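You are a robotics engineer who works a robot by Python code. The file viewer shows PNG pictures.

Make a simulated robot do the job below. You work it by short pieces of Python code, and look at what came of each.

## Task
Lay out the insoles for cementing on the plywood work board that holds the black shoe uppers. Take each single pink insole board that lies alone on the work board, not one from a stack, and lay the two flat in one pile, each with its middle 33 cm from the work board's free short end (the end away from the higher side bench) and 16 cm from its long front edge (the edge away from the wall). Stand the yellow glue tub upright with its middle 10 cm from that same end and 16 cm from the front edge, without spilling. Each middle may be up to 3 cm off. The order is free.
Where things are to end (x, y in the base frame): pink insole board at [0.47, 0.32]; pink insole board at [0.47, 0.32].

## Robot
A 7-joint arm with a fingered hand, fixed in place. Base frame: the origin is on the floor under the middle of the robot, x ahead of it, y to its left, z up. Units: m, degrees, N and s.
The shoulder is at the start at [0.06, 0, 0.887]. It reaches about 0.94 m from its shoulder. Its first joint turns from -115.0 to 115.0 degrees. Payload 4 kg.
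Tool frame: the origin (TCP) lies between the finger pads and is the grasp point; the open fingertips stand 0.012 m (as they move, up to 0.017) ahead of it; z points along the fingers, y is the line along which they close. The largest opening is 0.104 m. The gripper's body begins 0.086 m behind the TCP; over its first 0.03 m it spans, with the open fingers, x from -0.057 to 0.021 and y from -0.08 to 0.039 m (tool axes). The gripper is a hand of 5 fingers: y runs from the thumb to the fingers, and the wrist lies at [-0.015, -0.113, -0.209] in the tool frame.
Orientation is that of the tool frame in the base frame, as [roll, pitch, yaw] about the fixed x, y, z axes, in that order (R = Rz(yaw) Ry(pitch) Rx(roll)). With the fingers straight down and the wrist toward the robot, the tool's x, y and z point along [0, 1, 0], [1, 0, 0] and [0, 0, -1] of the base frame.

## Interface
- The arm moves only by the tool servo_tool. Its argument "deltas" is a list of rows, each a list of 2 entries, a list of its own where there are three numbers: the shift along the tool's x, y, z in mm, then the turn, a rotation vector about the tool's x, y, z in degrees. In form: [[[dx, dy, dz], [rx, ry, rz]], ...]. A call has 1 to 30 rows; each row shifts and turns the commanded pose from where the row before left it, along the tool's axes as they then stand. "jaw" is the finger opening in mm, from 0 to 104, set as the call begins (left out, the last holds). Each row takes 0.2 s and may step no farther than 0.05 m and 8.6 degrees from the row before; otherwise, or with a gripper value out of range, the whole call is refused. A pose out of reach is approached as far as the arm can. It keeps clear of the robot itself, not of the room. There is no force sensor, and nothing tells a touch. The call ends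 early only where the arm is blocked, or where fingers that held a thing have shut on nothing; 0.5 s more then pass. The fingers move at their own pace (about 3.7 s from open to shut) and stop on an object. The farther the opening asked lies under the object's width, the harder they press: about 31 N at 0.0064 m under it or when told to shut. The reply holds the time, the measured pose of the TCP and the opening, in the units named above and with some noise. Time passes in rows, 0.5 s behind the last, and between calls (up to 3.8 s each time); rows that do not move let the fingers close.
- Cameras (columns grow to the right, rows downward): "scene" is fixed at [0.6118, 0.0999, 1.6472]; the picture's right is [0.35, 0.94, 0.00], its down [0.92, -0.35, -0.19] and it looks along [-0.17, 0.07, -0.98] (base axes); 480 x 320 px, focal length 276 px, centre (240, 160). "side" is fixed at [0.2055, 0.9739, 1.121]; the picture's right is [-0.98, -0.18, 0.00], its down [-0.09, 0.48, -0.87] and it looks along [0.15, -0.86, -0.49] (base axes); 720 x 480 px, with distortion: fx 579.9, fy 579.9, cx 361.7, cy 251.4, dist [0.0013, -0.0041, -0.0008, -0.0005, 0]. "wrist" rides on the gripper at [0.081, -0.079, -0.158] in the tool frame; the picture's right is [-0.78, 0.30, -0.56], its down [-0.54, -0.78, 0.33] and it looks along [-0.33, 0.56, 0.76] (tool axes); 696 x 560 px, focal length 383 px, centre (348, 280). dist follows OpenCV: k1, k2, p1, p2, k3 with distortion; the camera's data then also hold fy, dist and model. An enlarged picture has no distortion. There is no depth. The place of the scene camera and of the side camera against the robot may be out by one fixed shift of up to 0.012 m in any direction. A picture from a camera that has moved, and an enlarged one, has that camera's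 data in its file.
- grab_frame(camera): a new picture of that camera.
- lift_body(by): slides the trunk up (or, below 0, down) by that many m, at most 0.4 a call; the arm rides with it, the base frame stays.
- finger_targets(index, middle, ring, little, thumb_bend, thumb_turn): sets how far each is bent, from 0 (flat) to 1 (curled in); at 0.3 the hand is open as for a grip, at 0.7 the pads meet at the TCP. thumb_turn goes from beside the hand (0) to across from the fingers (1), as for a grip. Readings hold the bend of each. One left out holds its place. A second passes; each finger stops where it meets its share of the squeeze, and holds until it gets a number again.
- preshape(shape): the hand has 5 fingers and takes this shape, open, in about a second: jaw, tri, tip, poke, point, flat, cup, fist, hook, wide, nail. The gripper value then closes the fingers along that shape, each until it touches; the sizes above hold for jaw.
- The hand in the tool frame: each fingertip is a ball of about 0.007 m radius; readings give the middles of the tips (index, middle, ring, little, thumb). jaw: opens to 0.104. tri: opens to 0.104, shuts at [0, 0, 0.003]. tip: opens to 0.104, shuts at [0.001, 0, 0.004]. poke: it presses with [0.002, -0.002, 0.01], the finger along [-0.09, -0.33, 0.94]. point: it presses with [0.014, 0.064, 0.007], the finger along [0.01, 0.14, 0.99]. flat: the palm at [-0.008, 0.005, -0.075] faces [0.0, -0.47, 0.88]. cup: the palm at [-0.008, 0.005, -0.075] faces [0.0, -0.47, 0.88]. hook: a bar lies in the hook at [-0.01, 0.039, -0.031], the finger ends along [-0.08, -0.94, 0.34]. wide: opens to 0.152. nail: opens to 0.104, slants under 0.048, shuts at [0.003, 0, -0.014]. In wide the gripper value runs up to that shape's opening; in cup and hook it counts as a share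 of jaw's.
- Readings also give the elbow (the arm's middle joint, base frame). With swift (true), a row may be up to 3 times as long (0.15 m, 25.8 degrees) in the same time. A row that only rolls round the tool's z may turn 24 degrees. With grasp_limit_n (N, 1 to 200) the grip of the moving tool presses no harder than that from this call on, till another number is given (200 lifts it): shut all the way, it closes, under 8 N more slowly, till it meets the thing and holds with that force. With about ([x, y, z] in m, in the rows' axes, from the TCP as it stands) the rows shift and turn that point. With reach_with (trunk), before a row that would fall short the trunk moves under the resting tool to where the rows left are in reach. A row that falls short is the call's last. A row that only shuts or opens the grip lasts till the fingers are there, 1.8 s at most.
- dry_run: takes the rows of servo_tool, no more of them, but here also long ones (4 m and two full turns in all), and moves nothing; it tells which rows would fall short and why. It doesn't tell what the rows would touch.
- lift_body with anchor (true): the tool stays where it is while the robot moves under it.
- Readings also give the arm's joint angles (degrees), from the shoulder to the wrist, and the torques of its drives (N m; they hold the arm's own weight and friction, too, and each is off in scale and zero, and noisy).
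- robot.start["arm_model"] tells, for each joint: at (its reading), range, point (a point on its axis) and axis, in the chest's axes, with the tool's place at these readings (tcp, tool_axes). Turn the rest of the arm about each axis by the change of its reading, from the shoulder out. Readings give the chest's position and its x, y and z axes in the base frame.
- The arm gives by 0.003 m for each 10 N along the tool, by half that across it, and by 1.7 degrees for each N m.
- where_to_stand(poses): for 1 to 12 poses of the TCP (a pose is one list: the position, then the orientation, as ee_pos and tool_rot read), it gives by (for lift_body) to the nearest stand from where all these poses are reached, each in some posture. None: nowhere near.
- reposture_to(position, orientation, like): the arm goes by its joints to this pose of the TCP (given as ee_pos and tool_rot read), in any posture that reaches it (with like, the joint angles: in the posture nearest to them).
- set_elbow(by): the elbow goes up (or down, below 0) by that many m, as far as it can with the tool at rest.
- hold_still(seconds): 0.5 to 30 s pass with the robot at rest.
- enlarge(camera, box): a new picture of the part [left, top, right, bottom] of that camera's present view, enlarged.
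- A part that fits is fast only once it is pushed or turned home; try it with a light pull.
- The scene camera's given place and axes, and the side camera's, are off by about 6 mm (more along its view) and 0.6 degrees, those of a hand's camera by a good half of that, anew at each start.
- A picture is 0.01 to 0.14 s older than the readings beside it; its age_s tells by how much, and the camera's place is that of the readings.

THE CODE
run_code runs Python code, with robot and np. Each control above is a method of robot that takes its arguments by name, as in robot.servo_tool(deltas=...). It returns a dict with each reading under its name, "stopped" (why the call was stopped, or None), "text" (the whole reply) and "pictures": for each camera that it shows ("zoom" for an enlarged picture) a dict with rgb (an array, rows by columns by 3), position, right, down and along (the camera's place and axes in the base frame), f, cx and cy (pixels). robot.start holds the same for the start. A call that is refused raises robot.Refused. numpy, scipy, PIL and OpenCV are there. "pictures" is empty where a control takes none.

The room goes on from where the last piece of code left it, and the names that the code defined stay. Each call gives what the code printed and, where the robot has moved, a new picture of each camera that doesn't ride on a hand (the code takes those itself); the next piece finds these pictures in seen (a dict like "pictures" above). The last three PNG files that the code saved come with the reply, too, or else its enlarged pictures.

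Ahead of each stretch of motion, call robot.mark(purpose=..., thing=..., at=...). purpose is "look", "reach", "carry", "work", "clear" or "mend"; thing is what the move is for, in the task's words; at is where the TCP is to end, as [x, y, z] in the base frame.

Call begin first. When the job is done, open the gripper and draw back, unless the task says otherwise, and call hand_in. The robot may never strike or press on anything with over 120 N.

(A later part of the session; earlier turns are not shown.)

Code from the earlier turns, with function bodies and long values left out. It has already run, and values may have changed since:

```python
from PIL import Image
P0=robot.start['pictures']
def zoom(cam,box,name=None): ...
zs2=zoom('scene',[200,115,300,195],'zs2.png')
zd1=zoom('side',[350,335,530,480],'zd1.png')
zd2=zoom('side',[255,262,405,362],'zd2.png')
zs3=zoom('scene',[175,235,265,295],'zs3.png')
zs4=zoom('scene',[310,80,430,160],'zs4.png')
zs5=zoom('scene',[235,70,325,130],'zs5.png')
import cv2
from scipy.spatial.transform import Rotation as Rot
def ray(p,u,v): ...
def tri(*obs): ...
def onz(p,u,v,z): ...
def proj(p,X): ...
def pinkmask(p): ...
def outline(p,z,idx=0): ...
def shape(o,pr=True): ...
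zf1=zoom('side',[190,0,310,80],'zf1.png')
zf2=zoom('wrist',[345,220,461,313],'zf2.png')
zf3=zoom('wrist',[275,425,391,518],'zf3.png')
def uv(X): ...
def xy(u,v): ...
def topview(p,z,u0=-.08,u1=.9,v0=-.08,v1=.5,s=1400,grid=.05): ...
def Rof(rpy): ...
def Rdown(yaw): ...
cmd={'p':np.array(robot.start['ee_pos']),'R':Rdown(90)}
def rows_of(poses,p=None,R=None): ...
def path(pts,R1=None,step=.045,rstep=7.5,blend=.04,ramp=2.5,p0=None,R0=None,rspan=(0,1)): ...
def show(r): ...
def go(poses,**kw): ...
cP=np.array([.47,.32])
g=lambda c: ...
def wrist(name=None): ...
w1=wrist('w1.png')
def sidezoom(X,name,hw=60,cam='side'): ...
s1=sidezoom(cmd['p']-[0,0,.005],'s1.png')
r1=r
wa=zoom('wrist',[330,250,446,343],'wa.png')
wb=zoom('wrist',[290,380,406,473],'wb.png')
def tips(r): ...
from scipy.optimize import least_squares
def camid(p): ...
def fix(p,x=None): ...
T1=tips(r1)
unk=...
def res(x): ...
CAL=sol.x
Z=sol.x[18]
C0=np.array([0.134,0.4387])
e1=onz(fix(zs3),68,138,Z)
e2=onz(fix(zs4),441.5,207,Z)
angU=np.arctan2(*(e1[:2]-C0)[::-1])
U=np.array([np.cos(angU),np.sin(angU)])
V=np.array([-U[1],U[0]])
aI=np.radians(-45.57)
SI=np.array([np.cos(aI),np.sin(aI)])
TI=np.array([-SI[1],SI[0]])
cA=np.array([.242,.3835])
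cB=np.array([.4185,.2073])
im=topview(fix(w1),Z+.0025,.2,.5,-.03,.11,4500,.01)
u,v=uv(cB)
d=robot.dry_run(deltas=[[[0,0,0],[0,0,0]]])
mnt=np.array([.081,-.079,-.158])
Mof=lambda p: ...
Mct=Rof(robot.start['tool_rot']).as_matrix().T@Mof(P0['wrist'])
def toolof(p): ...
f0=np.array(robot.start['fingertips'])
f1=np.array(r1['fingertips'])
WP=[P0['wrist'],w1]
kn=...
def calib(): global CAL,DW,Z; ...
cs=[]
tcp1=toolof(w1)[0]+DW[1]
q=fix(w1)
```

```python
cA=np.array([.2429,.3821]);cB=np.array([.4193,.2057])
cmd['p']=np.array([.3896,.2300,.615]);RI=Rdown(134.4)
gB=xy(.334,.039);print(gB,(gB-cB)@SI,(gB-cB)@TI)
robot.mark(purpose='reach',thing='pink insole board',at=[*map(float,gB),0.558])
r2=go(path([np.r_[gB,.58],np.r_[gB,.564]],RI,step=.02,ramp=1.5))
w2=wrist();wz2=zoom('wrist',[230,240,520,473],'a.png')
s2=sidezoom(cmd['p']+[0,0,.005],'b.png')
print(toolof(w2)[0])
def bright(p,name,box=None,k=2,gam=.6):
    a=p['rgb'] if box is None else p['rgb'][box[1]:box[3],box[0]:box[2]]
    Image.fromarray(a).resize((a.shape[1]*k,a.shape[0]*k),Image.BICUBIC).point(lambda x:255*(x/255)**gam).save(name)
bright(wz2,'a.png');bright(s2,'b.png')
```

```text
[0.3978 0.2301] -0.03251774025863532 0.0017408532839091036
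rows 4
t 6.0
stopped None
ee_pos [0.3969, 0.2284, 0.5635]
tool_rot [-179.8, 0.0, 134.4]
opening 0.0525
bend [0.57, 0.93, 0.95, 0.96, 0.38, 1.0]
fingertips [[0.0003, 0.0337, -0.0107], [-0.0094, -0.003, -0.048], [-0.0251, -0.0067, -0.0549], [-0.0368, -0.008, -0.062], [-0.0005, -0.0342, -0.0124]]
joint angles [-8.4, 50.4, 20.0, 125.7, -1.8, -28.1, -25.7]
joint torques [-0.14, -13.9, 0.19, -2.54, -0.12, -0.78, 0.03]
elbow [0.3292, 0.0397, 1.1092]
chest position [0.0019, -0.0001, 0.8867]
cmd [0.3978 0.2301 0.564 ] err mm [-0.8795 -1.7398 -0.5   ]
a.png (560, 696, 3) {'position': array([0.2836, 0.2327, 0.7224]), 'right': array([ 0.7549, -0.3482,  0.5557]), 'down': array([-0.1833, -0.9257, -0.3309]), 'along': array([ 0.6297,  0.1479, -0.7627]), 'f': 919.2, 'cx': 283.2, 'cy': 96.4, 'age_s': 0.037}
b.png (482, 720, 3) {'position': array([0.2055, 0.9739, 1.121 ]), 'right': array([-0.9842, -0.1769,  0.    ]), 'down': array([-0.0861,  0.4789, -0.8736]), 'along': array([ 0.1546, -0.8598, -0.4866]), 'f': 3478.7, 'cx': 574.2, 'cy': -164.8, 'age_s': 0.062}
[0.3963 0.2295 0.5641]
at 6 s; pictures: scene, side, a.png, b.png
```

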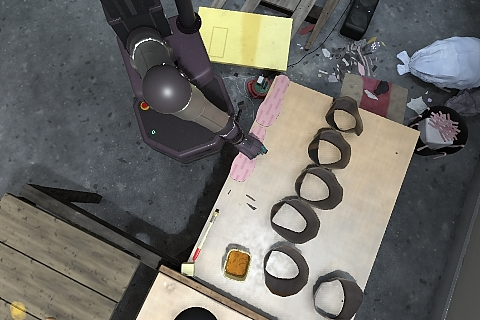

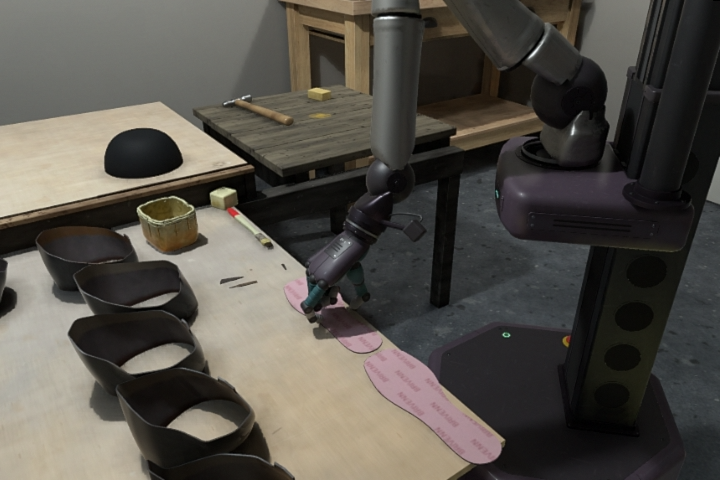

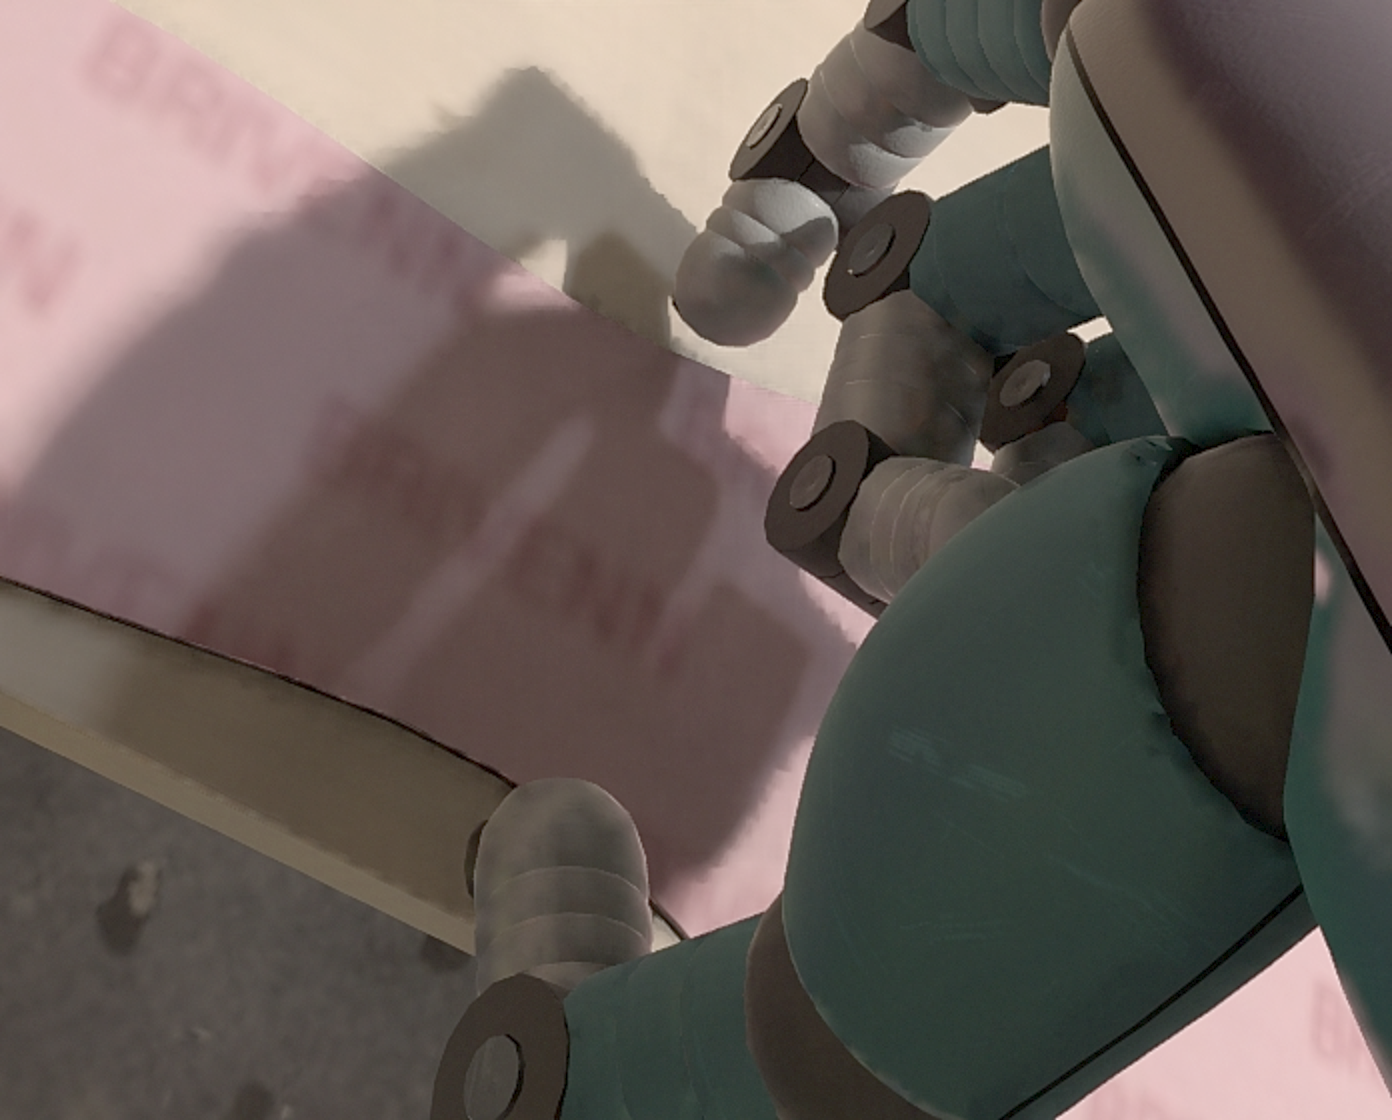

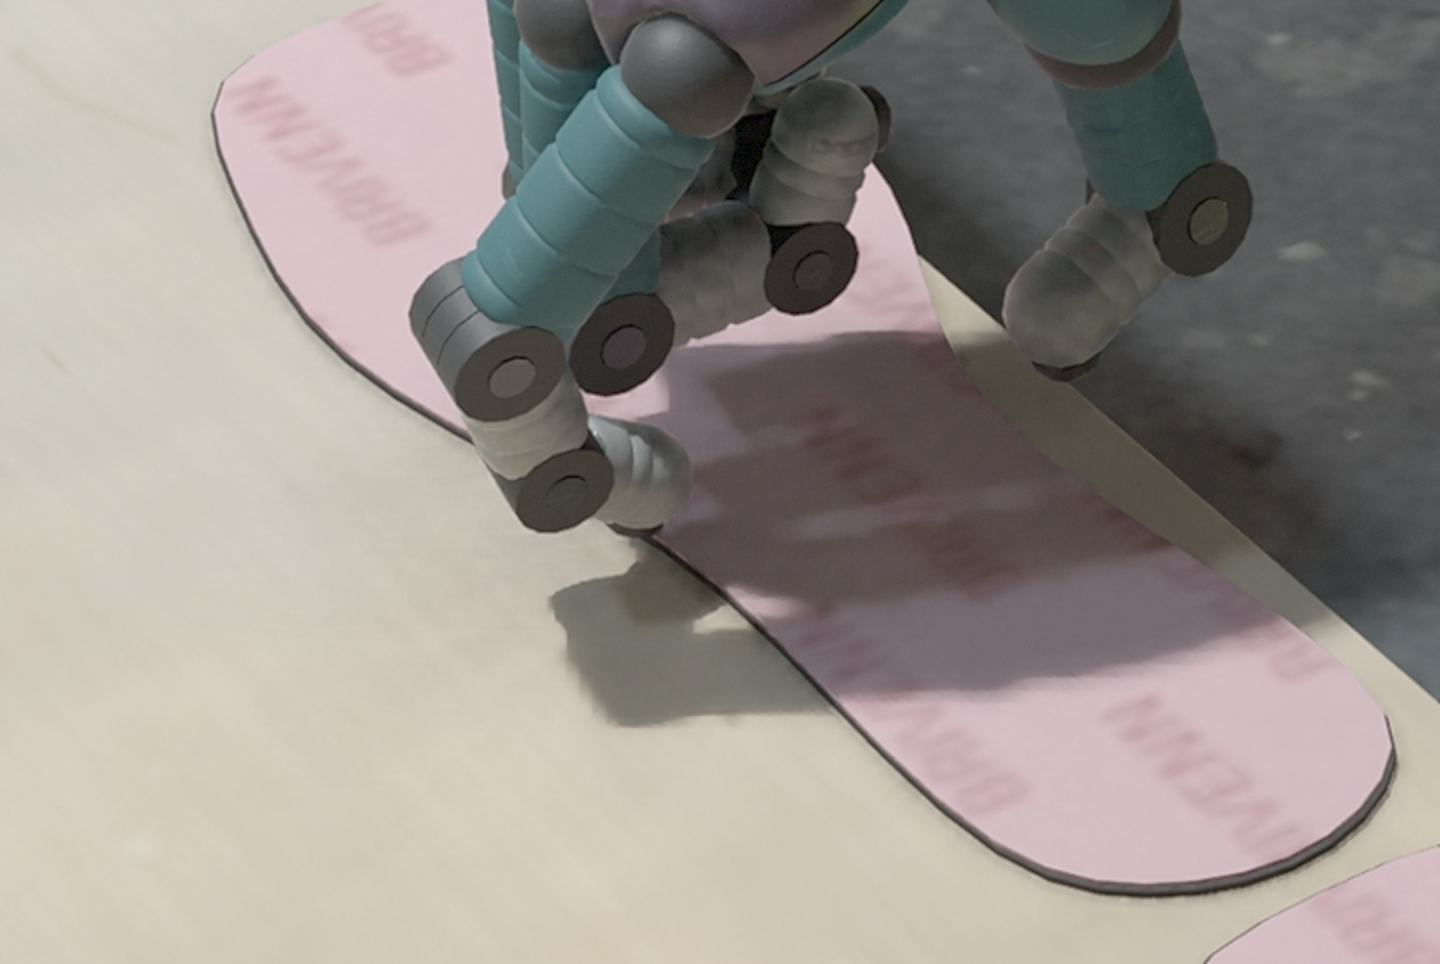

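```python
f1[:]=np.array(r1['fingertips'])
WP.append(w2)
kn+= [(wz2,368.5,143.5,2,f1[0],2.5),(wz2,280.5,431,2,f1[4],2.5),(s2,322.5,238,2,f1[0],2),(s2,530.5,155,2,f1[4],2)]
calib()
q=fix(w2);q['position']=q['position']+DW[2]
t,R=toolof(w2);t=t+DW[2];print('tcp',t,uv(t))
im=topview(q,Z+.0025,.2,.5,-.03,.11,4500,.01)
for k in(0,4):
    X=t+R.apply(f1[k]);u,v=uv(X);print(u,v,X[2]-Z);cv2.circle(im,(int((u-.2)*4500),int((.11-v)*4500)),31,(0,255,0),2)
for u,v in uv(outline(fix(zd2),Z+.0025))[::6]:cv2.circle(im,(int((u-.2)*4500),int((.11-v)*4500)),1,(255,255,0),-1)
Image.fromarray(im).save('a.png')
qz=fix(wz2);qz['position']=qz['position']+DW[2]
for nm,a,b in(('idx',(368.5,143.5),(322.5,238)),('thumb',(280.5,431),(530.5,155)),('idx hinge',(382,62.5),(283,246.5)),('thumb hinge',(245.5,538),(604.5,111))):
    X,e=tri((qz,*a),(fix(s2),*b));print(nm,uv(X),X[2]-Z,e)
```

```text
[[  0.0526  -0.3994  -4.4029  -0.3428  -0.0408  -0.5501]
 [-12.0904   0.0752  -6.2075  -0.3304  -0.2598  -0.2167]
 [ -3.7894  -5.2379  -6.5496   0.0013  -0.2652  -0.1482]]
Z 0.5594686912706669 0.0011017579176134638 DW [[ 0.9904  0.2031  0.4978]
 [-0.8717 -0.0697 -0.6741]
 [-0.3498 -0.3251 -0.0411]]
[ 0.  -0.1 -0.6 -0.6 -0.1 -0.9 -1.7  0.  -0.9 -0.6 -0.4 -0.4 -0.9 -1.3 -1.6  0.  -0.7 -0.4  0.8  0.2  0.4 -0.7 -0.1 -0.6 -0.3 -0.3 -0.   0.4 -0.3 -0.1 -1.2
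  0.2  0.6  0.2 -1.4  0.7  0.1 -0.   0.1 -1.1 -1.3  0.4  1.7 -1.6  1.2  0.3 -1.5 -1.2 -1.   0.6  2.  -1.1  1.2  0.9 -1.3  0.3 -0.4  0.1 -0.1  0.4 -0.4  0.3
 -0.2 -0.  -0.3  0.  -0.5 -0.1 -0.1 -0.1 -0.  -0.1  0.1 -0.  -0.1  0.3 -0.1  0.1 -0.3  0.7  0.1  0.4  0.4 -0.2  0.5 -0.   0.3  0.2  0.4  0.   0.3  0.2  0.2
  0.3 -0.9  1.1 -2.1  0.4 -0.9  0.1 -0.4]
corner [0.1335 0.4393 0.5596]
tcp [0.3959 0.2292 0.564 ] [0.3334 0.037 ]
0.3335227116957154 0.0707271513762509 0.015163107647463425
0.33340202843592287 0.002828359368795856 0.017081304581868073
idx [0.3339 0.0701] 0.01569103218005785 [0.0003, 0.0003]
thumb [0.3331 0.0037] 0.01669575254055833 [0.0, 0.0]
idx hinge [0.327  0.0857] 0.02323391933598995 [0.0, 0.0]
thumb hinge [ 0.3269 -0.017 ] 0.026679964651155297 [0.0003, 0.0003]
at 6 s; pictures: a.png
```

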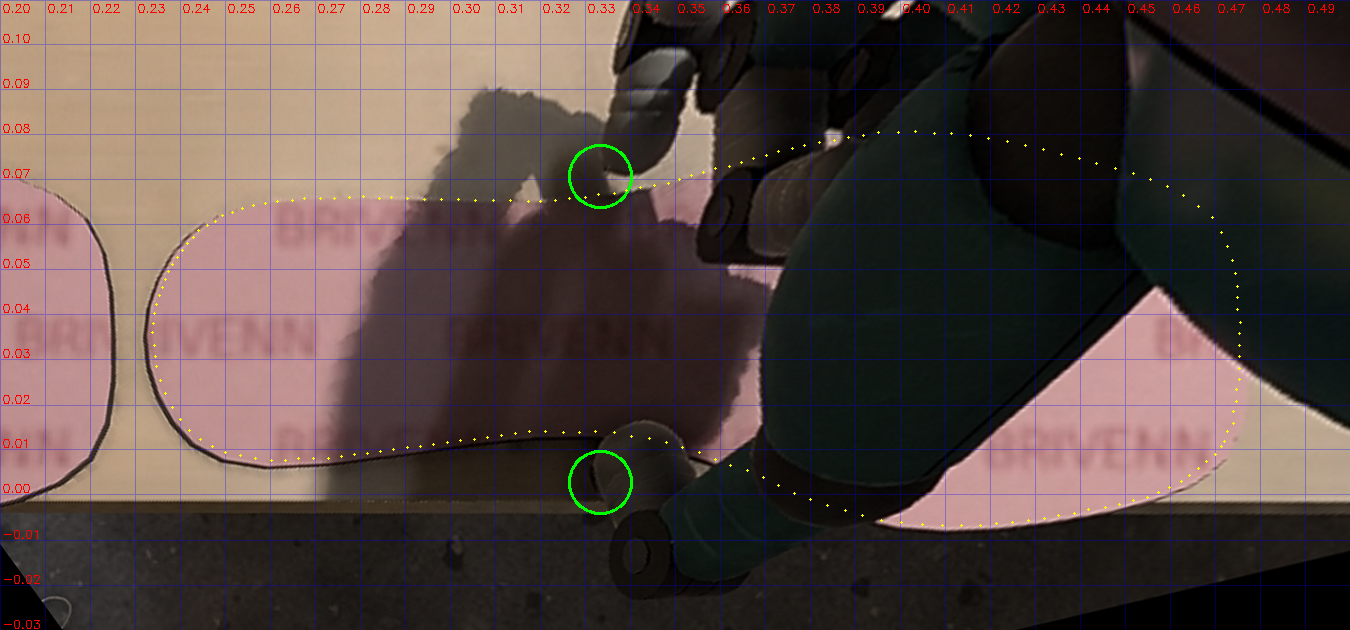

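```python
p=cmd['p'].copy();dv=np.r_[.0028*V,0]
r3=go([(p+dv*.9+[0,0,-.002],RI),(p+dv+[0,0,-.005],RI),(p+dv+[0,0,-.007],RI)])
w3=wrist();wz3=zoom('wrist',[230,240,520,473]);s3=sidezoom(np.r_[gB,.569],None)
print(toolof(w3)[0]);bright(wz3,'a.png');bright(s3,'b.png',(150,80,650,400),3)
```

```text
rows 3
t 7.0
stopped None
ee_pos [0.3996, 0.2309, 0.5585]
tool_rot [-179.9, 0.0, 134.2]
opening 0.0517
bend [0.57, 0.93, 0.95, 0.96, 0.38, 1.0]
fingertips [[0.0003, 0.0337, -0.0107], [-0.0094, -0.003, -0.048], [-0.0251, -0.0067, -0.0549], [-0.0368, -0.008, -0.062], [-0.0005, -0.0342, -0.0124]]
joint angles [-9.0, 51.6, 19.7, 124.7, -1.7, -28.4, -25.8]
joint torques [-0.53, -13.39, 0.15, -1.11, 0.04, -0.47, 0.08]
elbow [0.3289, 0.0442, 1.1032]
chest position [0.0018, -0.0002, 0.8867]
cmd [0.3998 0.2321 0.557 ] err mm [-0.1591 -1.22    1.5   ]
None (560, 696, 3) {'position': array([0.2871, 0.2351, 0.7178]), 'right': array([ 0.7538, -0.3487,  0.5571]), 'down': array([-0.1825, -0.9253, -0.3323]), 'along': array([ 0.6313,  0.1488, -0.7611]), 'f': 919.2, 'cx': 283.2, 'cy': 96.4, 'age_s': 0.038}
None (482, 720, 3) {'position': array([0.2055, 0.9739, 1.121 ]), 'right': array([-0.9842, -0.1769,  0.    ]), 'down': array([-0.0861,  0.4789, -0.8736]), 'along': array([ 0.1546, -0.8598, -0.4866]), 'f': 3478.7, 'cx': 574.2, 'cy': -164.8, 'age_s': 0.063}
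[0.4001 0.2321 0.5597]
at 7 s; pictures: scene, side, a.png, b.png
```

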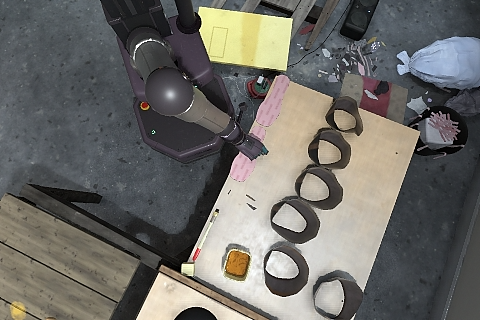

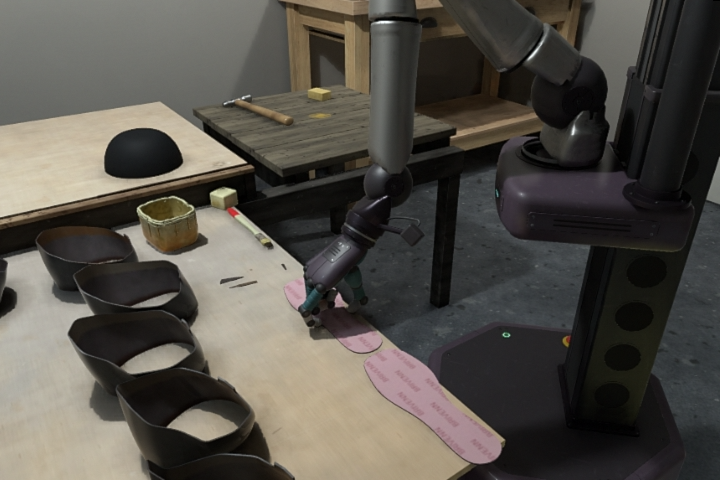

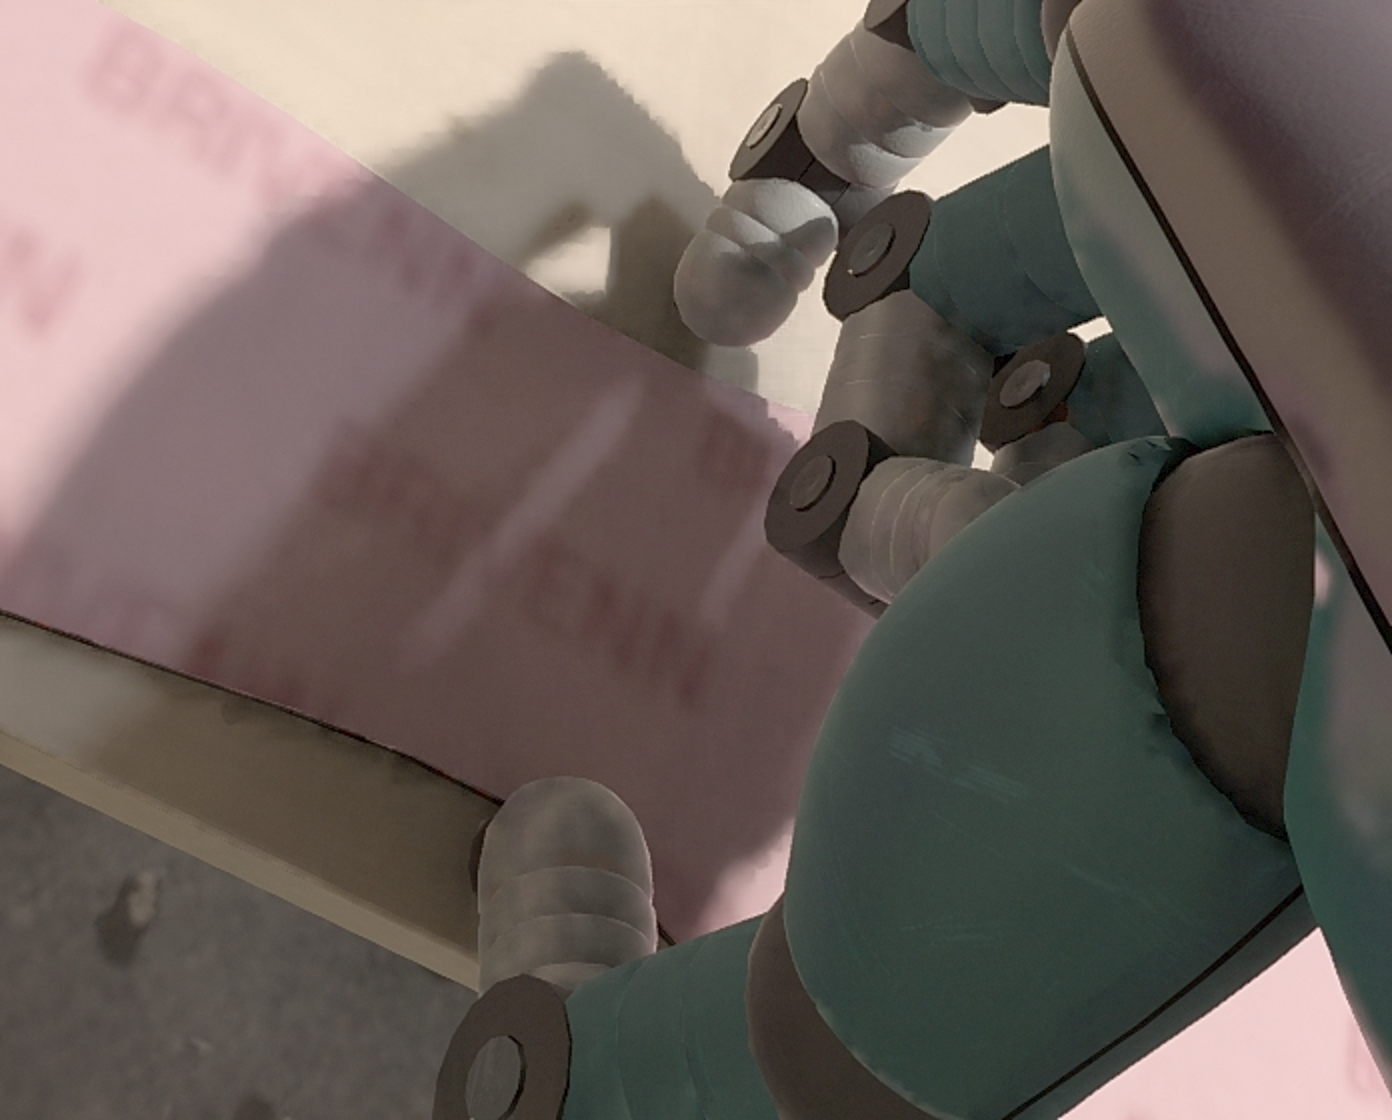

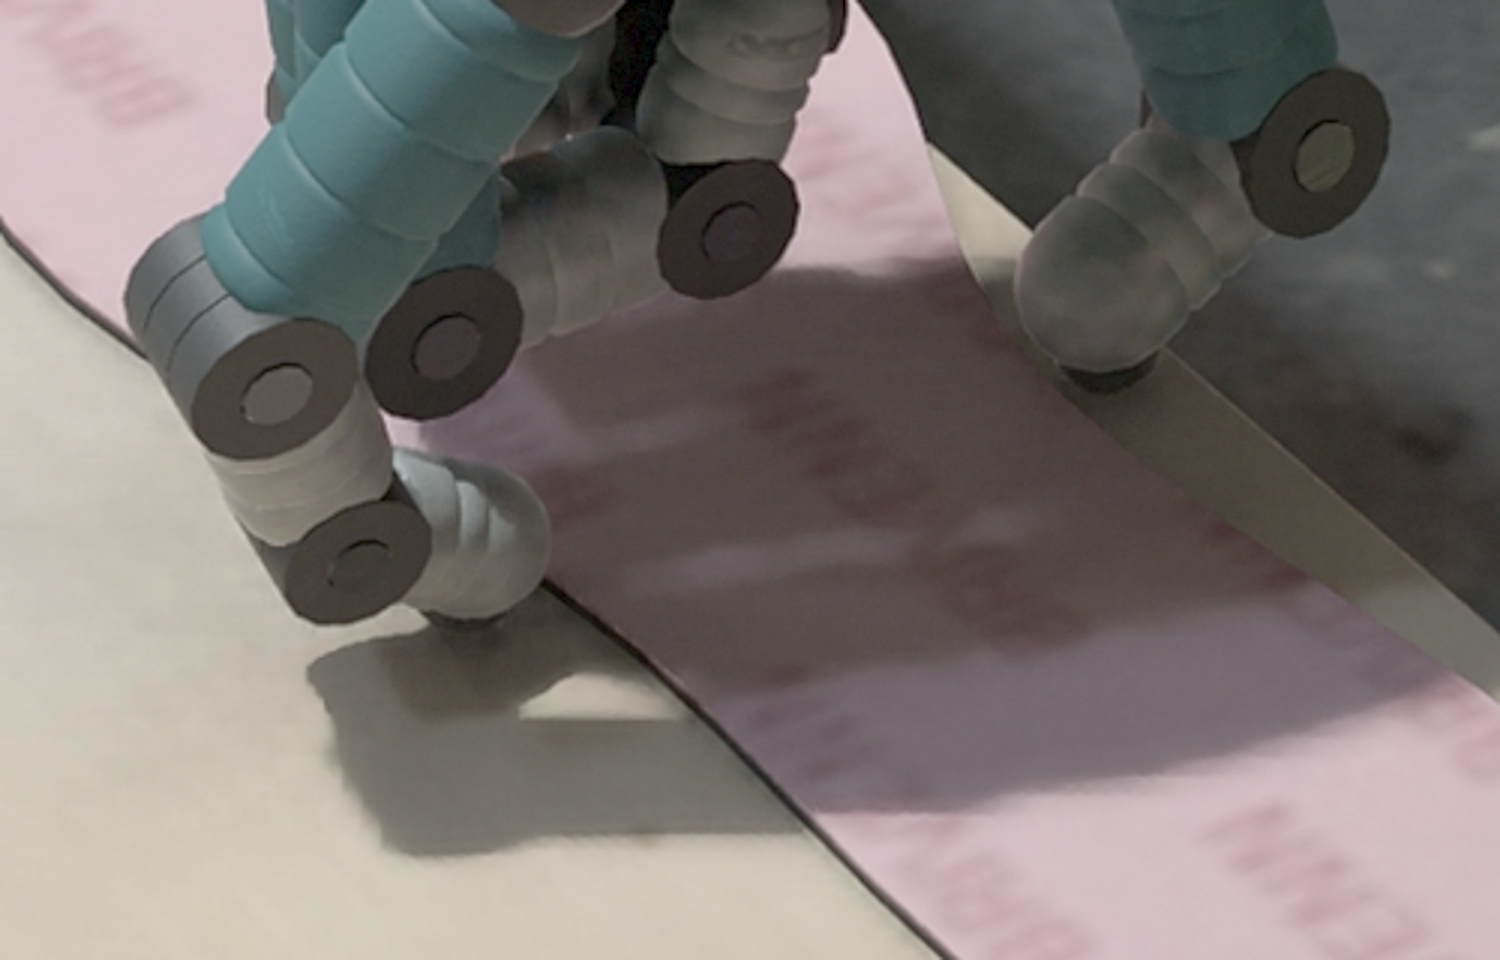

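```python
r4=go([(cmd['p'].copy(),RI)],jaw=0,grasp_limit_n=5)
w4=wrist();wz4=zoom('wrist',[230,240,520,473]);s4=sidezoom(np.r_[gB,.569],None)
print(toolof(w4)[0]);bright(wz4,'a.png');bright(s4,'b.png',(150,80,650,400),3)
```

```text
rows 1
t 9.8
stopped None
ee_pos [0.3998, 0.2313, 0.5572]
tool_rot [-180.0, 0.0, 134.2]
opening 0.0
bend [0.76, 0.94, 0.96, 0.97, 0.5, 1.0]
fingertips [[0.0042, 0.0043, -0.0129], [-0.0094, -0.003, -0.048], [-0.0247, -0.0077, -0.0562], [-0.0361, -0.0074, -0.0635], [0.002, -0.0085, -0.0139]]
joint angles [-8.9, 51.8, 19.7, 124.7, -1.7, -28.5, -25.8]
joint torques [0.28, -14.29, 0.92, -2.15, -0.1, -0.81, 0.11]
elbow [0.3343, 0.0415, 1.1015]
chest position [0.0019, -0.0001, 0.8867]
cmd [0.3998 0.2321 0.557 ] err mm [ 0.0409 -0.82    0.2   ]
None (560, 696, 3) {'position': array([0.2852, 0.2342, 0.7166]), 'right': array([ 0.7539, -0.349 ,  0.5566]), 'down': array([-0.1831, -0.9253, -0.3323]), 'along': array([ 0.631 ,  0.1487, -0.7615]), 'f': 919.2, 'cx': 283.2, 'cy': 96.4, 'age_s': 0.04}
None (482, 720, 3) {'position': array([0.2055, 0.9739, 1.121 ]), 'right': array([-0.9842, -0.1769,  0.    ]), 'down': array([-0.0861,  0.4789, -0.8736]), 'along': array([ 0.1546, -0.8598, -0.4866]), 'f': 3478.7, 'cx': 574.2, 'cy': -164.8, 'age_s': 0.065}
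[0.3981 0.2312 0.5585]
at 10 s; pictures: scene, side, a.png, b.png
```

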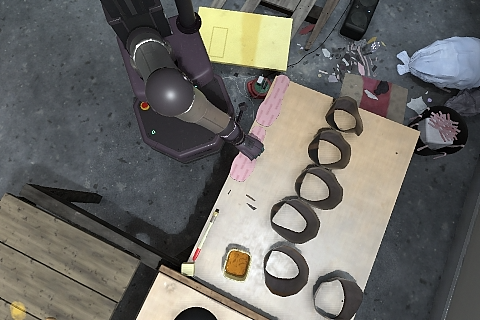

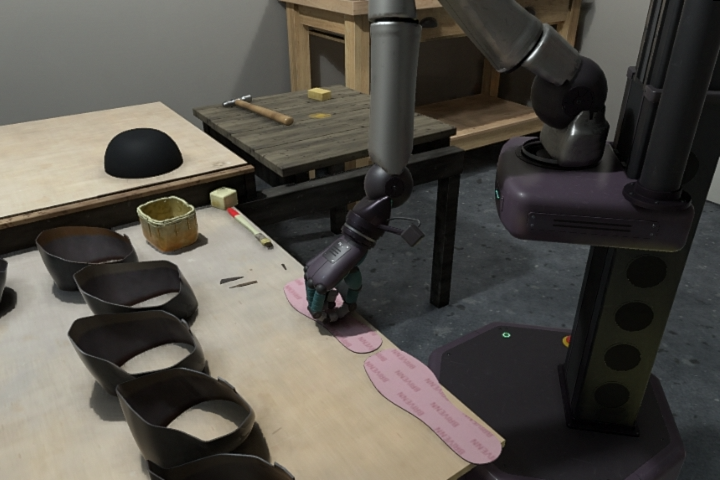

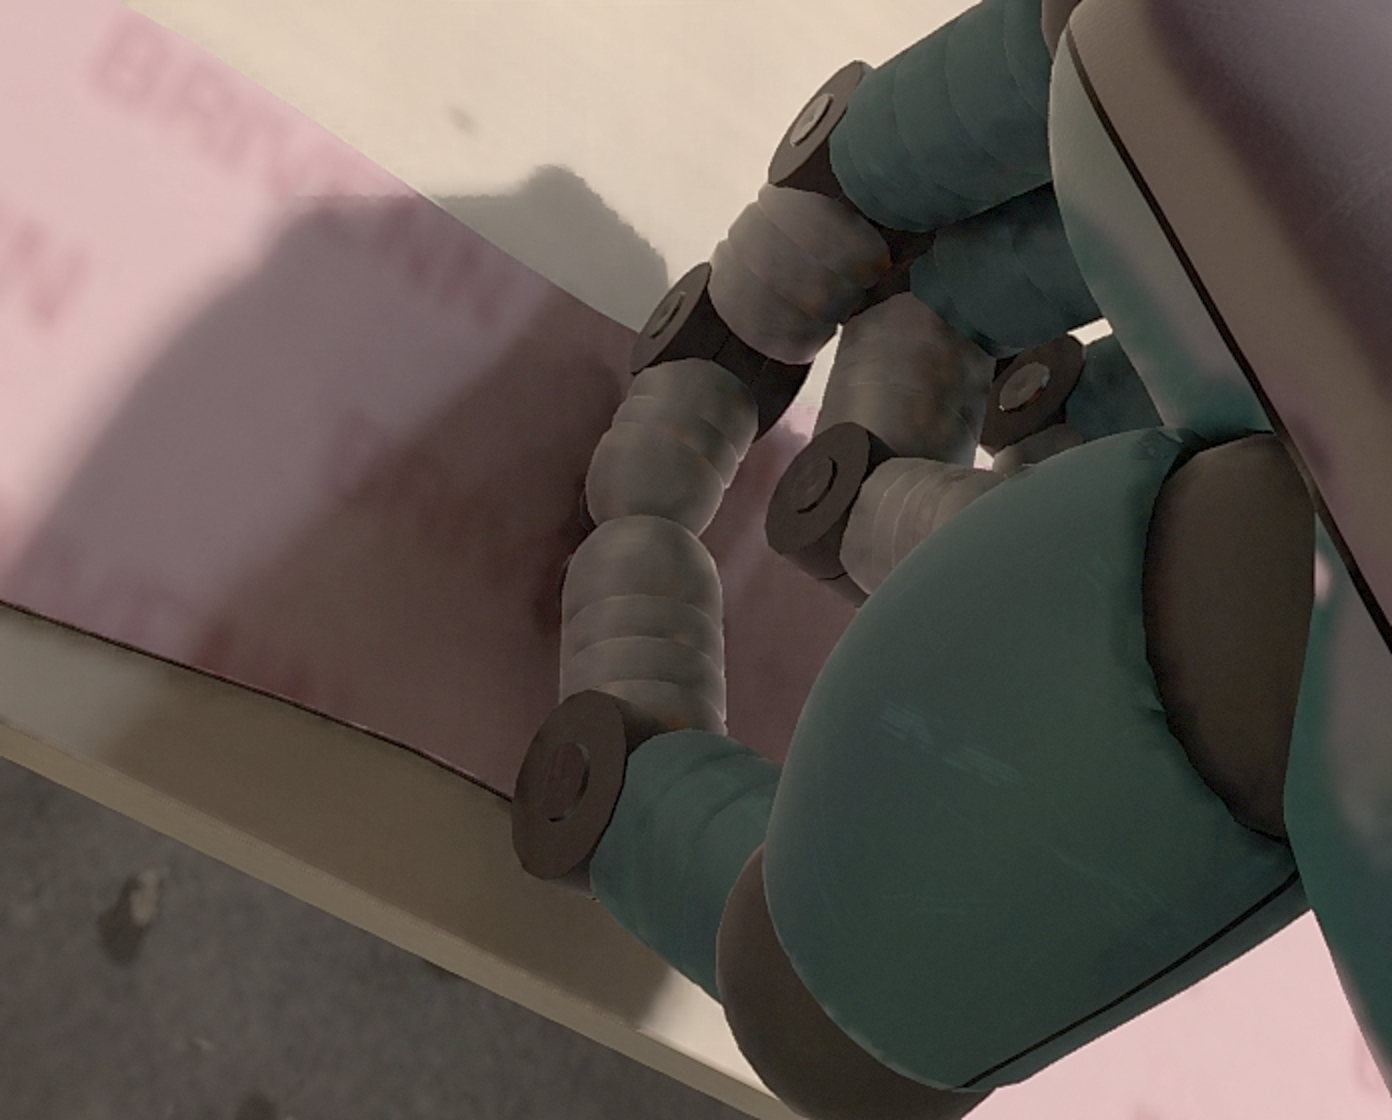

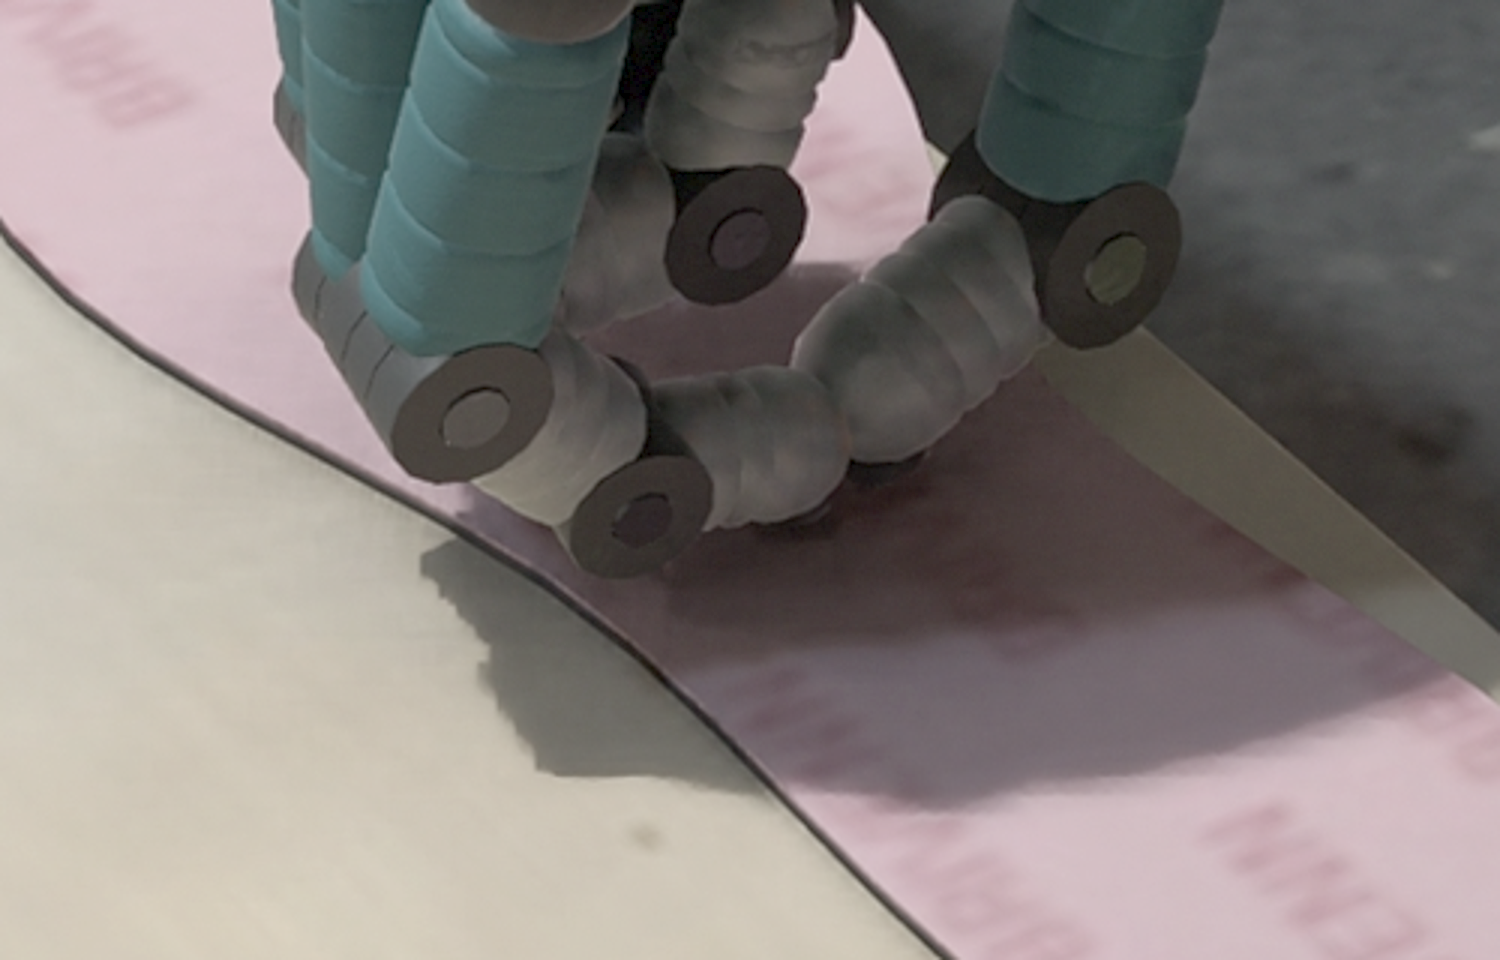

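```python
def shift(a,b,box):
    A=cv2.cvtColor(a['rgb'][box[1]:box[3],box[0]:box[2]],cv2.COLOR_RGB2GRAY).astype(np.float32);B=cv2.cvtColor(b['rgb'][box[1]:box[3],box[0]:box[2]],cv2.COLOR_RGB2GRAY).astype(np.float32)
    W=np.eye(2,3,dtype=np.float32);_,W=cv2.findTransformECC(A,B,W,cv2.MOTION_TRANSLATION);return W[:,2]
for a,b in((s2,s3),(s3,s4)):
    print('toe',shift(a,b,(90,5,190,120)),'heel',shift(a,b,(520,370,710,455)),'px of 0.27 mm')
for nm,wz,s,obs in(('3',wz3,s3,[((735,286),(477,541)),((565,861),(1103,285))]),('4',wz4,s4,[((652,490),(775,447)),((640,592),(878,378))])):
    for a,b in obs:
        X,e=tri((fix(wz),a[0]/2,a[1]/2),(fix(s),150+b[0]/3,80+b[1]/3));print(nm,uv(X),X[2]-Z,e)
n1=zoom('wrist',[310,305,426,398]);bright(n1,'a.png',gam=.5)
sb=zoom('side',[330,120,720,480],'b.png')
```

```text
toe [0.0879 0.0022] heel [ 0.0583 -0.0018] px of 0.27 mm
toe [-0.1508  0.1117] heel [-0.2067  0.2004] px of 0.27 mm
3 [0.3341 0.0749] 0.010929797976541367 [0.001, 0.001]
3 [0.3335 0.0084] 0.012345445504260977 [0.0008, 0.0008]
4 [0.3311 0.0451] 0.010174324187606776 [0.0003, 0.0003]
4 [0.332  0.0334] 0.012414685089875754 [0.0002, 0.0002]
None (560, 696, 3) {'position': array([0.2852, 0.2342, 0.7166]), 'right': array([ 0.7539, -0.349 ,  0.5566]), 'down': array([-0.1831, -0.9253, -0.3323]), 'along': array([ 0.631 ,  0.1487, -0.7615]), 'f': 2298.0, 'cx': 228.0, 'cy': -149.0, 'age_s': 0.04}
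b.png (482, 720, 3) {'position': array([0.2055, 0.9739, 1.121 ]), 'right': array([-0.9842, -0.1769,  0.    ]), 'down': array([-0.0861,  0.4789, -0.8736]), 'along': array([ 0.1546, -0.8598, -0.4866]), 'f': 775.4, 'cx': 218.2, 'cy': 175.5, 'age_s': 0.065}
at 10 s; pictures: a.png, b.png
```

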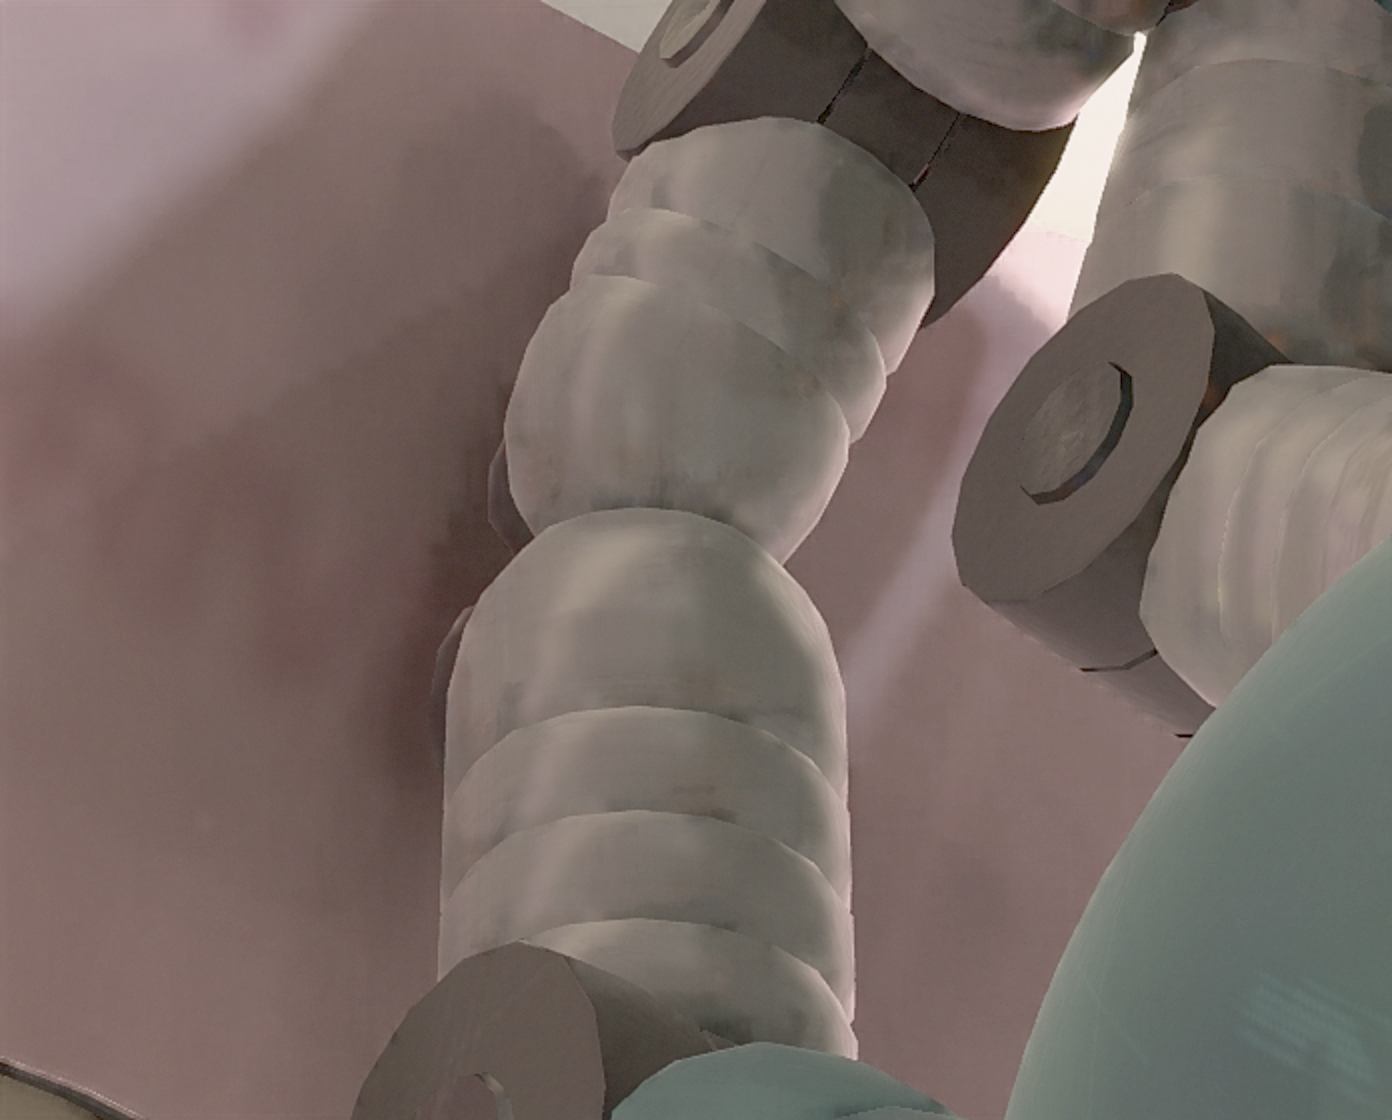

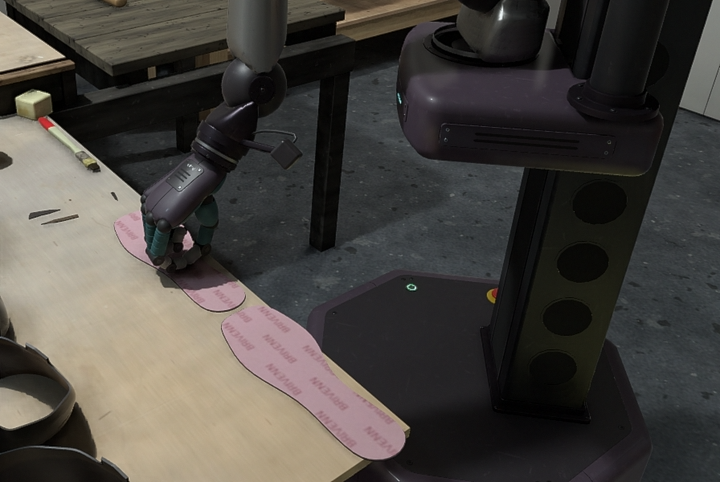

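```python
cs=[shape(outline(fix(p),Z+.0025),False)[0] for p in (zs5,zd1,zs2,zd2)]
cA=(cs[0]+cs[1])/2;cB=(cs[2]+cs[3])/2;print(uv(cA),uv(cB))
oB=uv(outline(fix(zd2),Z+.0025));hB=cv2.convexHull((oB*1000).astype(np.float32))[:,0];M=cv2.moments(hB);print('hull centroid',M['m10']/M['m00'],M['m01']/M['m00'],'bbox',oB.min(0),oB.max(0))
gB=xy(.359,.036)
robot.mark(purpose='mend',thing='pink insole board',at=[*map(float,gB),0.57])
r=go(path([cmd['p']+[0,0,.015],np.r_[gB,.590]],RI,step=.025,ramp=1.5))
r=robot.preshape(shape='tri');show(r)
r5=r
w5=wrist();wz5=zoom('wrist',[180,200,560,506]);s5=sidezoom(np.r_[gB,.575],None)
print(toolof(w5)[0]);bright(wz5,'a.png');bright(s5,'b.png')
```

```text
[0.1152 0.0374] [0.3656 0.0374]
hull centroid 362.1693539500252 36.482612488585666 bbox [ 0.2339 -0.007 ] [0.4757 0.0808]
rows 2
t 10.8
stopped None
ee_pos [0.4148, 0.2085, 0.5923]
tool_rot [-180.0, 0.0, 134.2]
opening 0.0
bend [0.76, 0.97, 0.98, 0.99, 0.5, 1.0]
fingertips [[0.0042, 0.0032, -0.0134], [-0.0095, -0.0031, -0.0534], [-0.0251, -0.006, -0.0601], [-0.0356, -0.007, -0.0658], [0.002, -0.0085, -0.0139]]
joint angles [-2.2, 45.4, 22.2, 125.9, -6.2, -22.0, -24.3]
joint torques [0.88, -14.18, 1.11, -2.41, -0.14, -0.65, 0.1]
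elbow [0.3103, 0.0116, 1.1306]
chest position [0.0018, -0.0002, 0.8867]
cmd [0.4133 0.2103 0.59  ] err mm [ 1.4614 -1.8429  2.3   ]
t 11.7
stopped None
ee_pos [0.4149, 0.2082, 0.5925]
tool_rot [-179.9, 0.0, 134.2]
opening 0.095
bend [0.32, 0.36, 0.96, 0.97, 0.33, 0.97]
fingertips [[0.0075, 0.0554, 0.0046], [-0.0092, 0.0522, 0.0039], [-0.0249, -0.0072, -0.0568], [-0.0371, -0.0078, -0.0632], [0.0012, -0.0555, 0.0019]]
joint angles [-2.1, 45.4, 22.2, 125.9, -6.3, -22.0, -24.3]
joint torques [0.43, -14.16, 0.83, -2.14, -0.08, -0.81, 0.1]
elbow [0.3099, 0.0113, 1.1346]
chest position [0.0018, -0.0002, 0.8867]
cmd [0.4133 0.2103 0.59  ] err mm [ 1.5614 -2.1429  2.5   ]
None (560, 696, 3) {'position': array([0.3012, 0.212 , 0.7496]), 'right': array([ 0.7545, -0.3482,  0.5564]), 'down': array([-0.1814, -0.9253, -0.3331]), 'along': array([ 0.6308,  0.1503, -0.7612]), 'f': 700.9, 'cx': 307.7, 'cy': 146.4, 'age_s': 0.029}
None (482, 720, 3) {'position': array([0.2055, 0.9739, 1.121 ]), 'right': array([-0.9842, -0.1769,  0.    ]), 'down': array([-0.0861,  0.4789, -0.8736]), 'along': array([ 0.1546, -0.8598, -0.4866]), 'f': 3478.7, 'cx': 615.9, 'cy': -98.7, 'age_s': 0.064}
[0.4141 0.2093 0.5915]
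at 12 s; pictures: scene, side, a.png, b.png
```

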